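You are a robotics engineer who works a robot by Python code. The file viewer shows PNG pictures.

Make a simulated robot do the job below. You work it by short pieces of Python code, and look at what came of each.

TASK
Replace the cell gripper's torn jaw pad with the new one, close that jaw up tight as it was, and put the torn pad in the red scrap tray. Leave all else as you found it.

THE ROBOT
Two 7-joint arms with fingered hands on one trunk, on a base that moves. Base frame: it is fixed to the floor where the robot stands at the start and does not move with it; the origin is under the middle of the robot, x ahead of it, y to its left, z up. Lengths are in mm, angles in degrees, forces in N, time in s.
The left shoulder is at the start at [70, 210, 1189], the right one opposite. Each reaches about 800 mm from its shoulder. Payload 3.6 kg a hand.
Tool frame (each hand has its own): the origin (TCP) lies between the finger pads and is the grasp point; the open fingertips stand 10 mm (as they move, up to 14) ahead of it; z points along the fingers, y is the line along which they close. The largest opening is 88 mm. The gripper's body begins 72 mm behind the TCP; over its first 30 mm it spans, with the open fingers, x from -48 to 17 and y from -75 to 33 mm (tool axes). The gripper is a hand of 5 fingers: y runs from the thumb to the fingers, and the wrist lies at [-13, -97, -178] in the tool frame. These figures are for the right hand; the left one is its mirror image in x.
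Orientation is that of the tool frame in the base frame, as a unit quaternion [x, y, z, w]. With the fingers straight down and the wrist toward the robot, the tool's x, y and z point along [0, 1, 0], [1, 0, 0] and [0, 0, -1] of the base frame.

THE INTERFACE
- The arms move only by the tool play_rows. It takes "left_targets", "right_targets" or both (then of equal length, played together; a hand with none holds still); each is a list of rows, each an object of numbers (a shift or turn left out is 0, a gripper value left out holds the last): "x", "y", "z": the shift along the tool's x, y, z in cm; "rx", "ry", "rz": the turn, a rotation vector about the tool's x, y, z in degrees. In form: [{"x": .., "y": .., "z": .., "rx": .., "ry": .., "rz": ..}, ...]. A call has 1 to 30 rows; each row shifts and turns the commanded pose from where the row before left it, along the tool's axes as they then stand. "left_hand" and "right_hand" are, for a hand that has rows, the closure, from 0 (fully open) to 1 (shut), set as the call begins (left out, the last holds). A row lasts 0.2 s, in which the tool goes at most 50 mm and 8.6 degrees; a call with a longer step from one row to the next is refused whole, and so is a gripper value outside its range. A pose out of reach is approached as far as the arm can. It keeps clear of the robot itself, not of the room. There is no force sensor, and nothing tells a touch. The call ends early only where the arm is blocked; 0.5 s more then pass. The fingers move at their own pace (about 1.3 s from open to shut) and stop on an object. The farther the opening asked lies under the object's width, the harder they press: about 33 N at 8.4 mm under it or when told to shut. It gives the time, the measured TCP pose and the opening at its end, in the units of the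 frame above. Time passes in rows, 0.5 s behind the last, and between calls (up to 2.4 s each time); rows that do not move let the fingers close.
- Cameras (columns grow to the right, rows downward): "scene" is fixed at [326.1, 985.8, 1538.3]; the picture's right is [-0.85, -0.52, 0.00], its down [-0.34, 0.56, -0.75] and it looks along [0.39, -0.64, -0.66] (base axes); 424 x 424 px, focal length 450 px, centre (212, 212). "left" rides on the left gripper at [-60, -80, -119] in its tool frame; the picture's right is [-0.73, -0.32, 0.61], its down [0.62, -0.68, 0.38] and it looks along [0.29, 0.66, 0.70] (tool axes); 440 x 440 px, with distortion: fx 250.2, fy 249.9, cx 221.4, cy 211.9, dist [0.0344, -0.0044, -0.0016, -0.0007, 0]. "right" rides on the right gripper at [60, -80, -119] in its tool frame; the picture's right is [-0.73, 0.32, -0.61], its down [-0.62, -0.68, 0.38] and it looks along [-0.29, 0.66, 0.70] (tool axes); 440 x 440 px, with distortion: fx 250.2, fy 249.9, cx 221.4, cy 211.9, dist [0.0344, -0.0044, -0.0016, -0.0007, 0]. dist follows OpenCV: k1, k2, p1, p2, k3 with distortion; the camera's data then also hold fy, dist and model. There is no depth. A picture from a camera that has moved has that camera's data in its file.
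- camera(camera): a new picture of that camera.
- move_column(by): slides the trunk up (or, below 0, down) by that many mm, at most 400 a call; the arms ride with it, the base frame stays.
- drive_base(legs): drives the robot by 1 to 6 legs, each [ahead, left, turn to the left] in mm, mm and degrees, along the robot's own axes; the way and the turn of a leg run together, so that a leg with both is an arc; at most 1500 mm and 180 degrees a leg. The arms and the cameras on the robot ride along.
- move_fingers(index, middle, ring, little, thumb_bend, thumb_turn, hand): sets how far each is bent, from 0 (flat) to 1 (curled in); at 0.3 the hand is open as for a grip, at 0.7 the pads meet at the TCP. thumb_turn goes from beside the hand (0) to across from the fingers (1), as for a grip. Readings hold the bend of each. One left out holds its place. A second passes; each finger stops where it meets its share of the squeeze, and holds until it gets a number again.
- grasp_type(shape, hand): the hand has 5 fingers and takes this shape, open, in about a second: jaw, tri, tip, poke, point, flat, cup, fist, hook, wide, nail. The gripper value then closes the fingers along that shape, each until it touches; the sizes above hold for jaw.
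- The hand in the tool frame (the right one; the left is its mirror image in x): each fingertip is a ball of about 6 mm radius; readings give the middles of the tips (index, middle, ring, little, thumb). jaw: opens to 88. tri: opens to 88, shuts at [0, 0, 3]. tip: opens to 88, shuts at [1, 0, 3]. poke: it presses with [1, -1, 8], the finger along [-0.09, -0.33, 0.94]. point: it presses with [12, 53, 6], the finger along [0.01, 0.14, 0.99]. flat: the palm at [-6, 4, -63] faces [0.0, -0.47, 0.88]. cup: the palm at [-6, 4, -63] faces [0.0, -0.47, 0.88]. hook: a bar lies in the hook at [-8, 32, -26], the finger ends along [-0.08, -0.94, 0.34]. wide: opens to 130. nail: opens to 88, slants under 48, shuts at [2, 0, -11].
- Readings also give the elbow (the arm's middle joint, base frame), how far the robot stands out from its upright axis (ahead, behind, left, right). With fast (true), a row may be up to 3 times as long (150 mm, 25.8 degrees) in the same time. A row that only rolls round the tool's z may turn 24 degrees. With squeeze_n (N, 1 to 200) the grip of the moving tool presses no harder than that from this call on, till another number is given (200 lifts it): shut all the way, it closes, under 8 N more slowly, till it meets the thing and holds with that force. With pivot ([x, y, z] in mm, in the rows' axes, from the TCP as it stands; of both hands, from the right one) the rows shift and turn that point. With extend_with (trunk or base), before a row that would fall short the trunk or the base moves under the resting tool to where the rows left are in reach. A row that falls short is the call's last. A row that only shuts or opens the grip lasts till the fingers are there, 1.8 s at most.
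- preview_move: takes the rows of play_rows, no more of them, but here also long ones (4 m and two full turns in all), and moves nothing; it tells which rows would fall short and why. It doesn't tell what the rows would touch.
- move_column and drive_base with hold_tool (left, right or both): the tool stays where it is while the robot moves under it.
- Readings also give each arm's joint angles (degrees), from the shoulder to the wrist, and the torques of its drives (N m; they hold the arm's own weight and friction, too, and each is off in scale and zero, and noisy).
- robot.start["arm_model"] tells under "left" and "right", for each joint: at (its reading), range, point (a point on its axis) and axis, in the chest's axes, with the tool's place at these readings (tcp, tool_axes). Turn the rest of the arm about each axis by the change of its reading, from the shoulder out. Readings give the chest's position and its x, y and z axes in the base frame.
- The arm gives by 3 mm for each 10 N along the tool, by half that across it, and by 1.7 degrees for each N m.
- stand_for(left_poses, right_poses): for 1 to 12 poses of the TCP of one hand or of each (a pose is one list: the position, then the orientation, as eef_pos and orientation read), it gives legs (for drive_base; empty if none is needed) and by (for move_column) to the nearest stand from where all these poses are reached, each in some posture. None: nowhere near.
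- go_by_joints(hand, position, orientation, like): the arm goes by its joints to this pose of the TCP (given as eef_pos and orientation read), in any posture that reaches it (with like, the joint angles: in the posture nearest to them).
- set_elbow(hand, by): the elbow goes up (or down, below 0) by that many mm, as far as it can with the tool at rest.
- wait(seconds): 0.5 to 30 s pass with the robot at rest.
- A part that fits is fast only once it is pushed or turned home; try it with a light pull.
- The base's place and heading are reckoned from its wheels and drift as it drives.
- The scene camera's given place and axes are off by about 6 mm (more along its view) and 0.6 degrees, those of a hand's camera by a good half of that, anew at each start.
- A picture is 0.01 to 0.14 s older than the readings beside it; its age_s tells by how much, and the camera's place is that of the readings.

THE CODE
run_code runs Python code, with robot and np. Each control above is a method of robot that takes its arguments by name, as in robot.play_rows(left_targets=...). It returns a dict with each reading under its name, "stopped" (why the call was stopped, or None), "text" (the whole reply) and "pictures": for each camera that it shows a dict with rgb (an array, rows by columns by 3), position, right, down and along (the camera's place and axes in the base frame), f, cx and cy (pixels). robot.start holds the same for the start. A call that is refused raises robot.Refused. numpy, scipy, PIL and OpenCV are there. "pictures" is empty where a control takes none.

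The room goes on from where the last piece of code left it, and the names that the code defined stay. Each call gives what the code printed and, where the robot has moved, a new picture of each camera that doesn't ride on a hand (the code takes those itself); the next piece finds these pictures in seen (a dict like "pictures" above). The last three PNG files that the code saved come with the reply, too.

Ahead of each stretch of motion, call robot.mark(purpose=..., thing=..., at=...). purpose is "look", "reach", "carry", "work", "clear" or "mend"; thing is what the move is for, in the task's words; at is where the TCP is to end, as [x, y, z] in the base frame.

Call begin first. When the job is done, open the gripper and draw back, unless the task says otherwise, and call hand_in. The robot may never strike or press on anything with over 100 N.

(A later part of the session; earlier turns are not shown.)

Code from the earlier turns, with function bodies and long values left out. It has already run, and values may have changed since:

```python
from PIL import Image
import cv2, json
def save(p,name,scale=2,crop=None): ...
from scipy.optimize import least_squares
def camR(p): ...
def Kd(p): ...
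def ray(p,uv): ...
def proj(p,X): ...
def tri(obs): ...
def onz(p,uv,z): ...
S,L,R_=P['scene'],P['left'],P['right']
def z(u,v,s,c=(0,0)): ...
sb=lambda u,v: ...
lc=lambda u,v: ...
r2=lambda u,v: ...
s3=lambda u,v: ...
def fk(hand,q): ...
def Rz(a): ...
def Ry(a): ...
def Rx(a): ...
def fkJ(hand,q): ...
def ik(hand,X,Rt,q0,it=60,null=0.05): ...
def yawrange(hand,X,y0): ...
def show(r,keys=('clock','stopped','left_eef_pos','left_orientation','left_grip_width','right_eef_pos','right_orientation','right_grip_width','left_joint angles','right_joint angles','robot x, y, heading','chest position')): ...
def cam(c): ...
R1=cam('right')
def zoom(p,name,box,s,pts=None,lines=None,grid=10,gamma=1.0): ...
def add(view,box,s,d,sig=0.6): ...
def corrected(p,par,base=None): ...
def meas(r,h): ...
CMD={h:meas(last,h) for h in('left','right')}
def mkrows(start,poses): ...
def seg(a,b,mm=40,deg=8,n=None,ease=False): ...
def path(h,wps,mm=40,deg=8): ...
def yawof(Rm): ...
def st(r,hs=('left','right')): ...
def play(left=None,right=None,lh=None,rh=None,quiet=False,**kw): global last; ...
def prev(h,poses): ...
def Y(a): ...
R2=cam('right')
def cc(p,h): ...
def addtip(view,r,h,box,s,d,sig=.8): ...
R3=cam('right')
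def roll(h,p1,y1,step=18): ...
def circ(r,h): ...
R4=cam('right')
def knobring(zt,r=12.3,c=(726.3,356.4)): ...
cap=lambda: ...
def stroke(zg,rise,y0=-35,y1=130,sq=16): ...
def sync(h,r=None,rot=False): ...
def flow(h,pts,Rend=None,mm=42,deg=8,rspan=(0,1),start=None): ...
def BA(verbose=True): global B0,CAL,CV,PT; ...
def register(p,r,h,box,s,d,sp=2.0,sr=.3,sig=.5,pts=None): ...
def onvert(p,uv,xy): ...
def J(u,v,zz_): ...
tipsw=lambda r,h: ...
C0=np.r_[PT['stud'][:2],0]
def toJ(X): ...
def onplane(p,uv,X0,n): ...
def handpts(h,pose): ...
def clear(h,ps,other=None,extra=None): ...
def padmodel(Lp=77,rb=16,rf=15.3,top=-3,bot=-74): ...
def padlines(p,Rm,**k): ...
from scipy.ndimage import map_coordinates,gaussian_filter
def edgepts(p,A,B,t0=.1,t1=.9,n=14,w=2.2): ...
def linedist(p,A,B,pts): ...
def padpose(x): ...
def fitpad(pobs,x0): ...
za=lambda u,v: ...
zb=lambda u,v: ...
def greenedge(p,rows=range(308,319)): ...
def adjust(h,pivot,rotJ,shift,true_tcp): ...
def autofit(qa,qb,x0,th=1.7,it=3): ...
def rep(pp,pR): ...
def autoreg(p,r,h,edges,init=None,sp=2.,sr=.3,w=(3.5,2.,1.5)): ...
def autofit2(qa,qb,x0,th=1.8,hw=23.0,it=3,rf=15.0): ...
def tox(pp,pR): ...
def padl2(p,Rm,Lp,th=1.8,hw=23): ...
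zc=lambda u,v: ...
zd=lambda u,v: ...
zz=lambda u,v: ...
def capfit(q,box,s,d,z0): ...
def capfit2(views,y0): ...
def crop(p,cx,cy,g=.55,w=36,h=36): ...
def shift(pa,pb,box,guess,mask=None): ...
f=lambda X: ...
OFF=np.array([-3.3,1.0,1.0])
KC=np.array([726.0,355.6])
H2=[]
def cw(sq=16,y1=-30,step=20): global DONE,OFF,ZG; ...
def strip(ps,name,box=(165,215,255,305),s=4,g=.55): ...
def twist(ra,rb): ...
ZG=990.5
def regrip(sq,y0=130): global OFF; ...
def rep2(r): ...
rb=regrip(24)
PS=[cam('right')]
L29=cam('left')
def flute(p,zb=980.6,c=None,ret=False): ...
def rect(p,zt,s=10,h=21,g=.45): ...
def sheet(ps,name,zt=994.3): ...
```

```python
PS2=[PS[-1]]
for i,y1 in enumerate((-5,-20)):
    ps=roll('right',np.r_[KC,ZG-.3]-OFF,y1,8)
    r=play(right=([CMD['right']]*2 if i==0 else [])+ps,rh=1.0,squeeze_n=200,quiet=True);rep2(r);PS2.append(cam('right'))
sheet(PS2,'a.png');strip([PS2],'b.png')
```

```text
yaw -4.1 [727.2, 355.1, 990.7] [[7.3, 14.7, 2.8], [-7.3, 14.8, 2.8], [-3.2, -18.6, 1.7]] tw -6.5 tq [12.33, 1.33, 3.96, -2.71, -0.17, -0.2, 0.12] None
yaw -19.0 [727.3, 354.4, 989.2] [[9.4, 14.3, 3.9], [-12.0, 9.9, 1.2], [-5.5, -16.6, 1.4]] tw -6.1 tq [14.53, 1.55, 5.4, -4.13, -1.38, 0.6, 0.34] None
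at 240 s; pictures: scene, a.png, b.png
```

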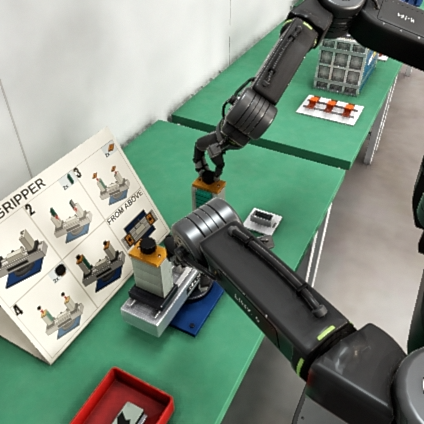

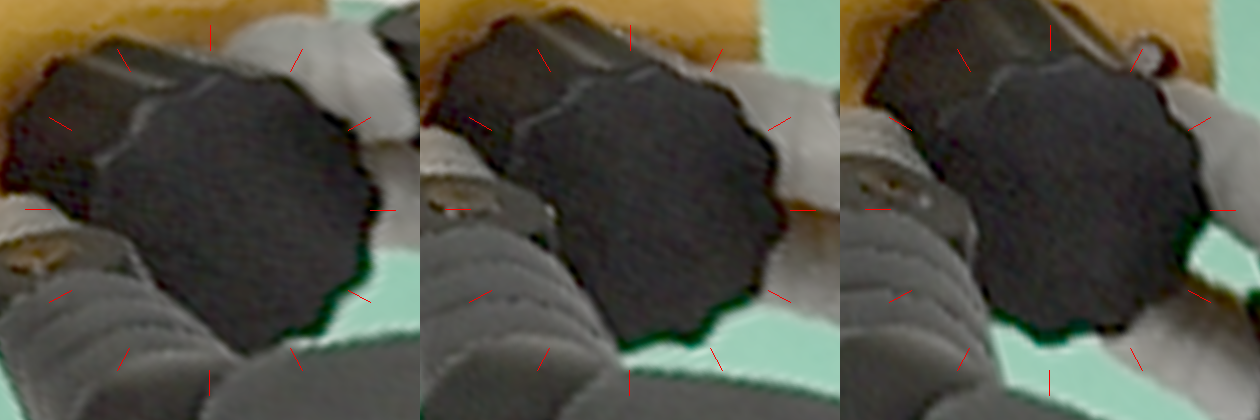

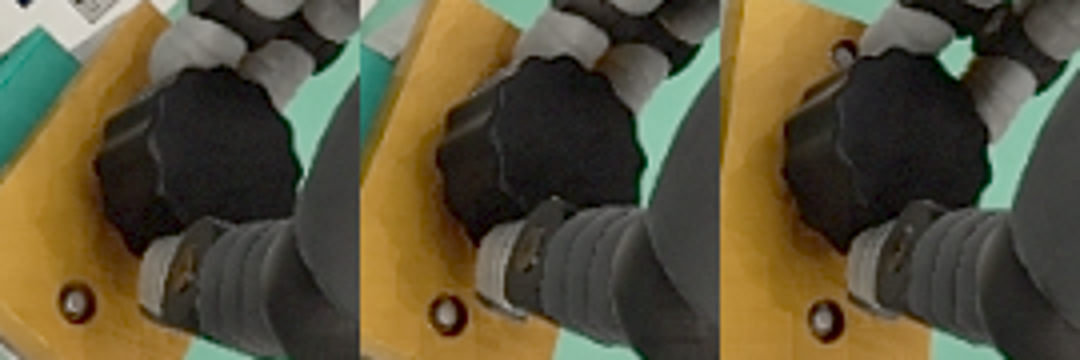

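```python
r=play(right=roll('right',np.r_[KC,ZG-.3]-OFF,-32,6),quiet=True);rep2(r);PS2.append(cam('right'))
sheet(PS2[1:],'a.png');L30=cam('left');zoom(L30,'c.png',(190,0,280,90),10,gamma=.6)
```

```text
yaw -31.2 [726.0, 351.2, 988.5] [[7.3, 14.8, 4.4], [-10.1, 9.7, 0.1], [-6.6, -16.4, 0.4]] tw -7.7 tq [15.44, 1.8, 5.78, -5.64, -1.75, 1.48, 0.49] None
at 240 s; pictures: scene, a.png, c.png
```

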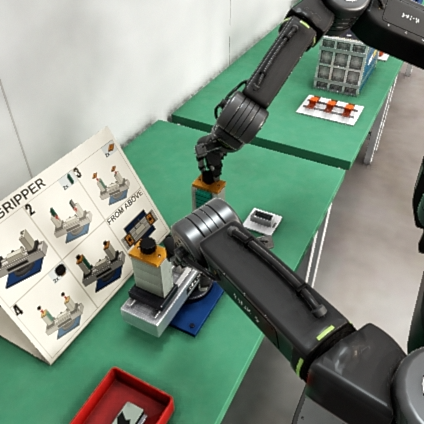

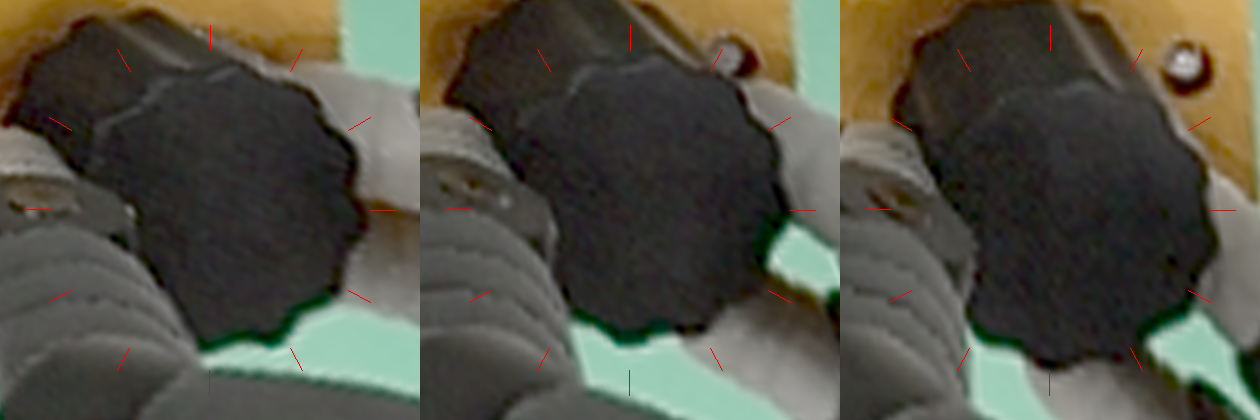

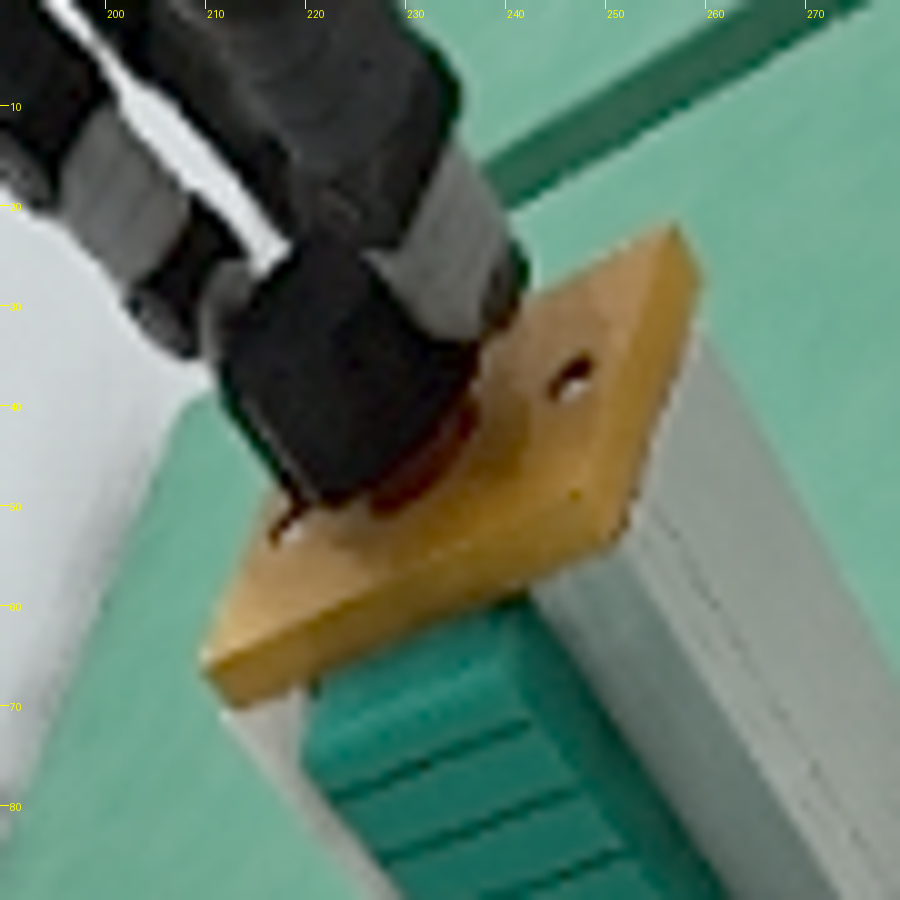

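```python
robot.mark(purpose='clear',thing="knob",at=[727,356,1020])
r=play(right=[CMD['right']],rh=0.4,quiet=True)
p0=CMD['right'][0].copy();tg=np.array([728.5,356,1018.6])-OFF
r=play(right=[(p0+(tg-p0)*k,Y(-32)) for k in(.35,1)],rh=0.3)
R33=cam('right');L31=cam('left')
strip([[R2,R33]],'a.png',box=(90,215,230,345),s=5,g=.6);zoom(L31,'c.png',(190,0,300,130),8,gamma=.6);sheet([R2,R33,R1],'b.png')
```

```text
t 243.3 stopped None
right [ 729.2  356.8 1019.5] err [-4.3   1.15  1.9 ] rot err [ 0.06 -0.1   0.41] yaw -31.6 w 61.4 
   q [117.9, -9.9, -119.9, 83.9, 91.1, -80.9, 124.3] tq [11.61, 3.75, 2.74, -2.89, -0.32, -0.36, -0.15] 
   tips [[8.4, 37.6, 2.7], [-6.8, 35.6, 3.1], [-20.3, -5.8, -45.9], [-30.4, -6.2, -52.2], [-0.8, -37.1, 3.2]]
at 243 s; pictures: scene, a.png, c.png, b.png
```

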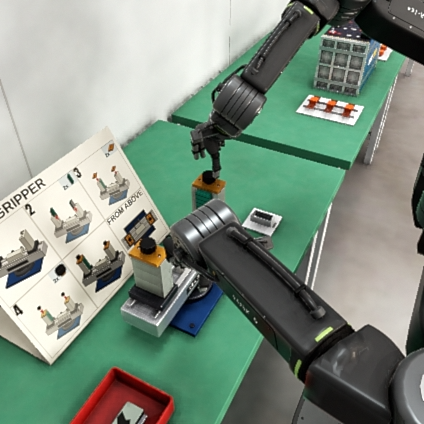

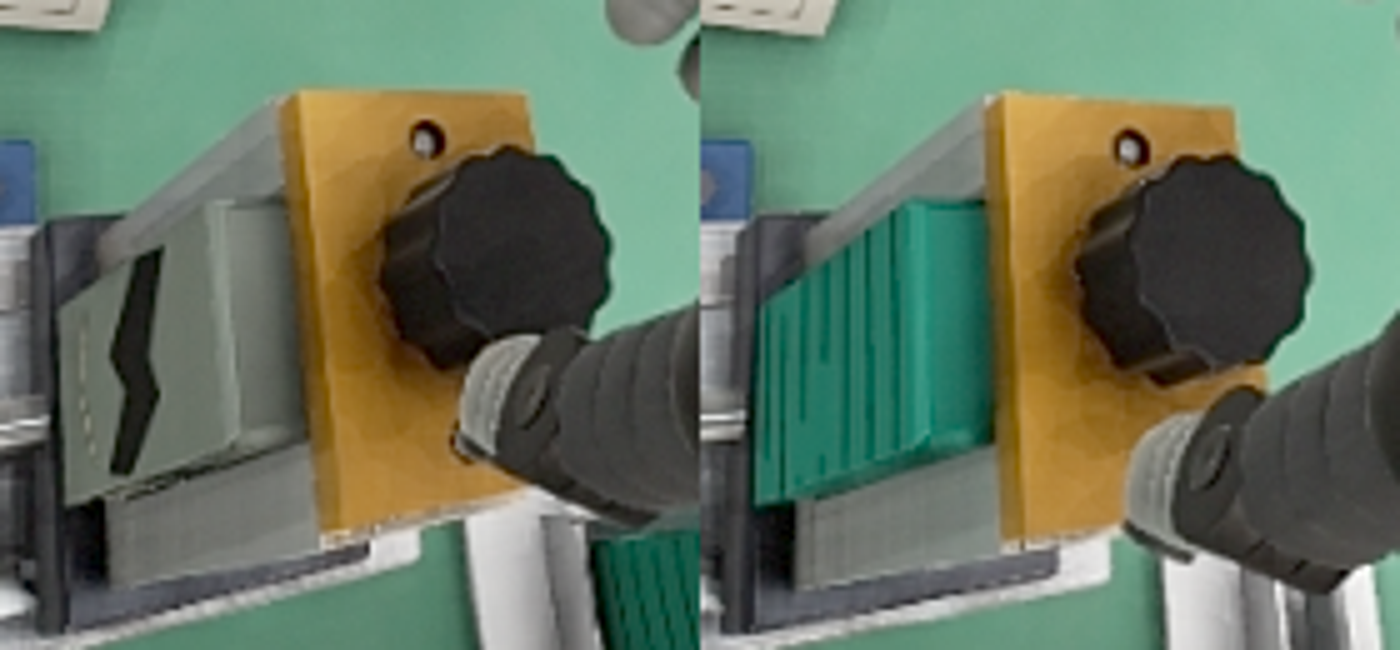

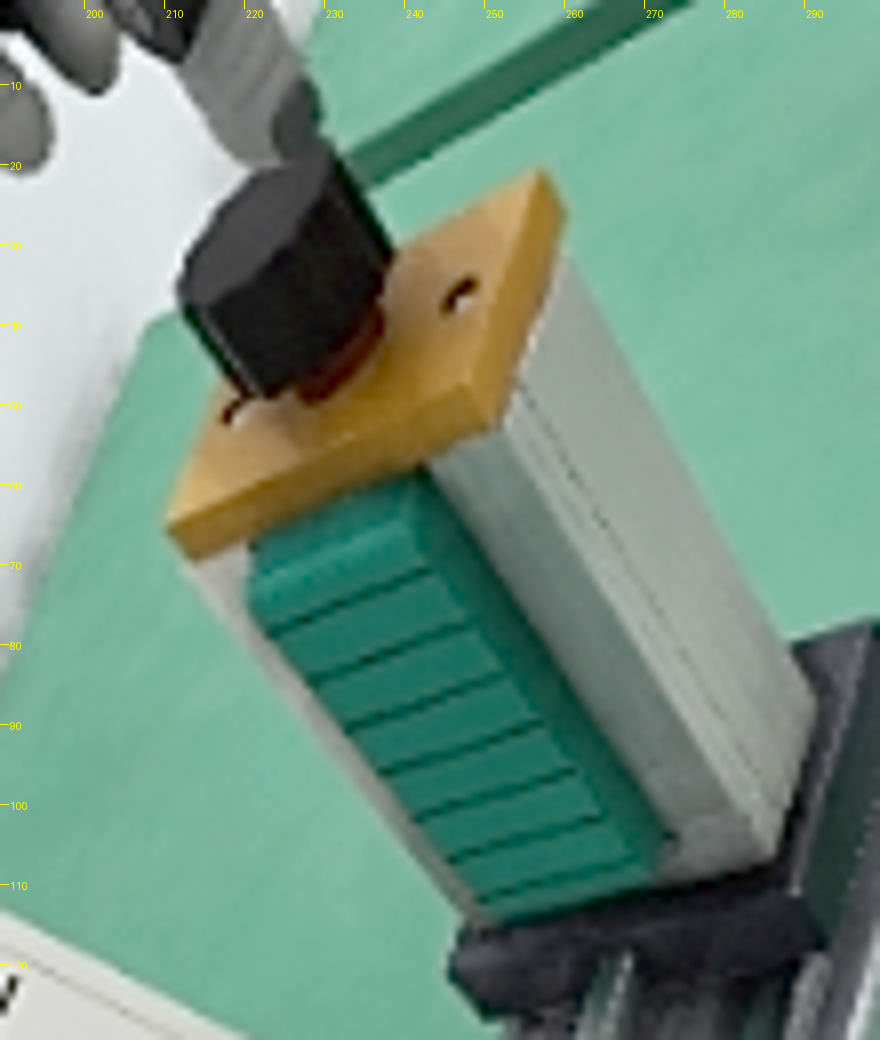

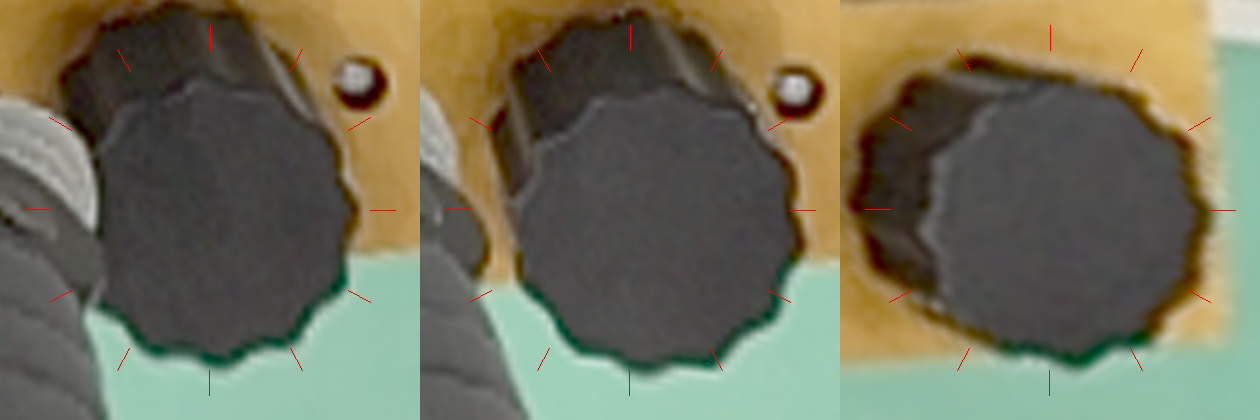

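```python
sync('right');sync('left')
pr=flow('right',[(705,335,1060),(620,170,1090)],Y(25),mm=40)
pl=flow('left',[(560,680,1040)],Y(-30),mm=20)
t1=robot.preview_move(right_targets=mkrows(CMD['right'],pr))['text'];t2=robot.preview_move(left_targets=mkrows(CMD['left'],pl))['text'];print(t1[:80],t2[:80])
if t1.startswith('every') and t2.startswith('every'):
    robot.mark(purpose='clear',thing="cell gripper",at=[620,170,1090])
    r=play(left=pl,right=pr,lh=0,rh=0)
    Sf=cam('scene');Lf=cam('left')
    im=np.hstack([np.asarray(S['rgb']),np.asarray(Sf['rgb'])]).astype(np.uint8);Image.fromarray(im).resize((1696,848),Image.LANCZOS).save('a.png');save(Lf,'l.png',2)
```

```text
every row is in reach
right fingertips at the last pose, as now bent (base frame every row is in reach
left fingertips at the last pose, as now bent (base frame)
t 245.6 stopped None
left [ 558.5  677.6 1037.2] err [-1.5 -2.4 -2.8] rot err [-0.16  0.04 -0.25] yaw -30.3 w 76.7 
   q [92.2, 108.8, -86.2, 121.3, 107.2, -61.1, -24.7] tq [1.58, -0.54, 5.58, -0.86, 0.19, 0.62, -0.04] 
   tips [[0.1, 48.6, 1.9], [6.9, -2.6, -38.1], [21.0, -6.4, -46.5], [30.7, -7.0, -51.7], [0.0, -49.7, 1.1]]
right [ 621.2  165.2 1090.4] err [ 1.2 -4.8  0.4] rot err [ 0.13 -0.22  0.32] yaw 25.3 w 87.3 
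   q [136.8, 49.7, -119.3, 141.9, 77.5, -58.7, 75.3] tq [7.22, -3.51, 3.15, -2.76, -0.19, -0.05, -0.17] 
   tips [[7.6, 49.1, 2.9], [-7.2, 50.4, 3.1], [-20.3, -5.8, -45.9], [-30.4, -6.2, -52.2], [-0.6, -50.5, 1.4]]
at 246 s; pictures: scene, a.png, l.png
```

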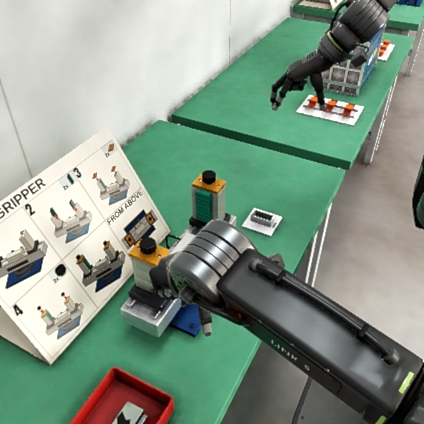

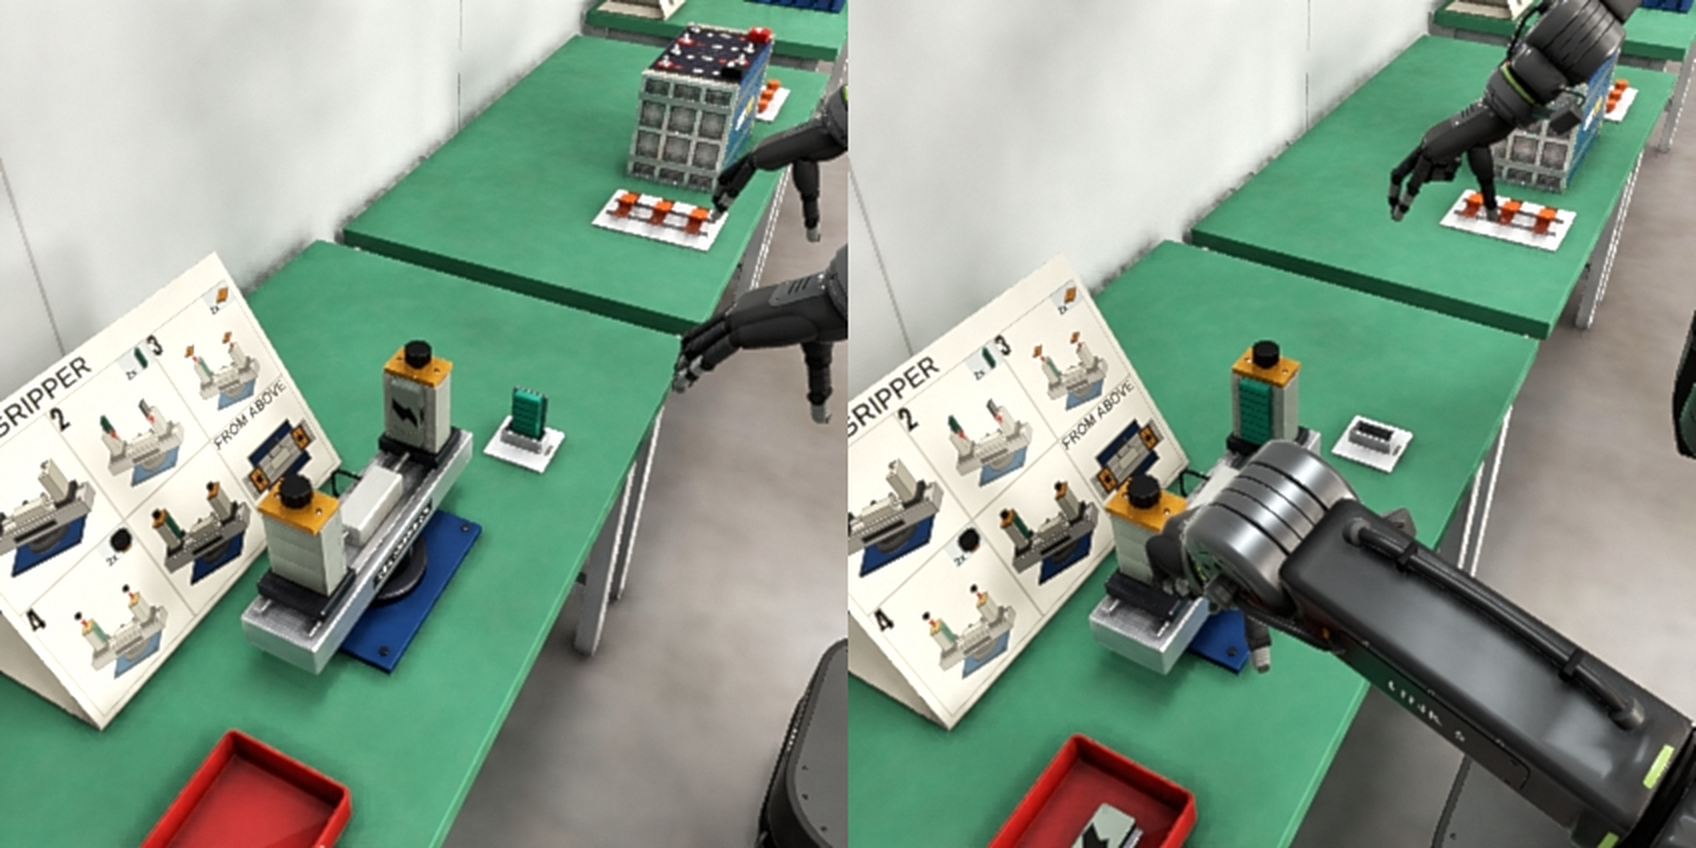

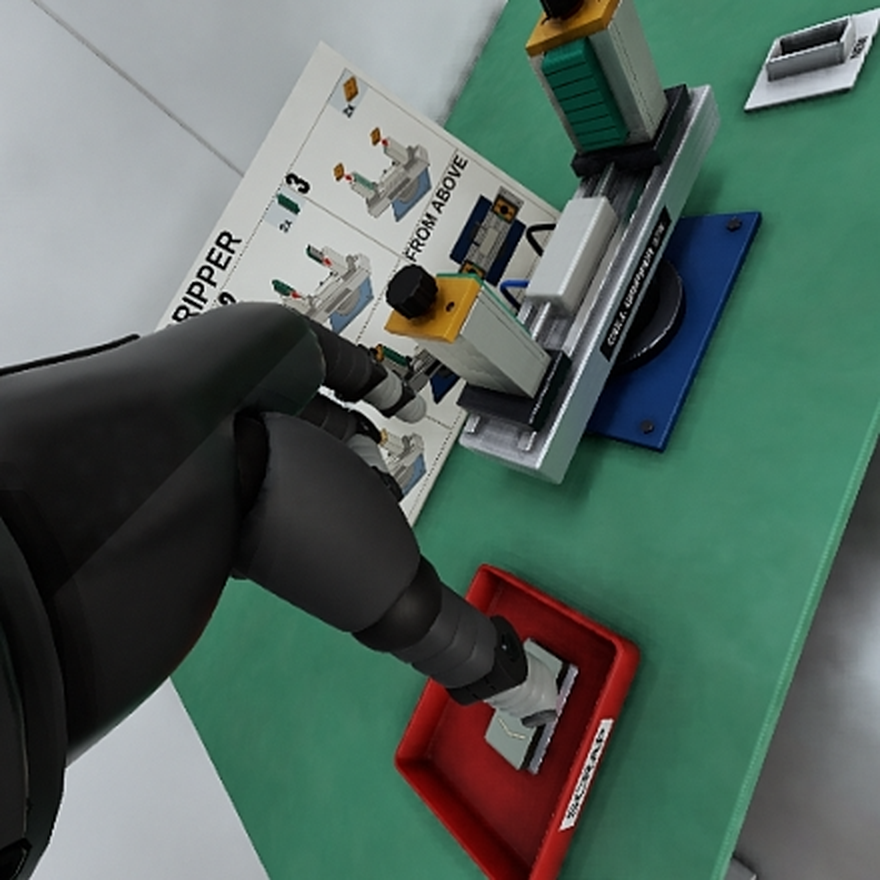

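Request:
hand_in()

```text
Handed in.
```

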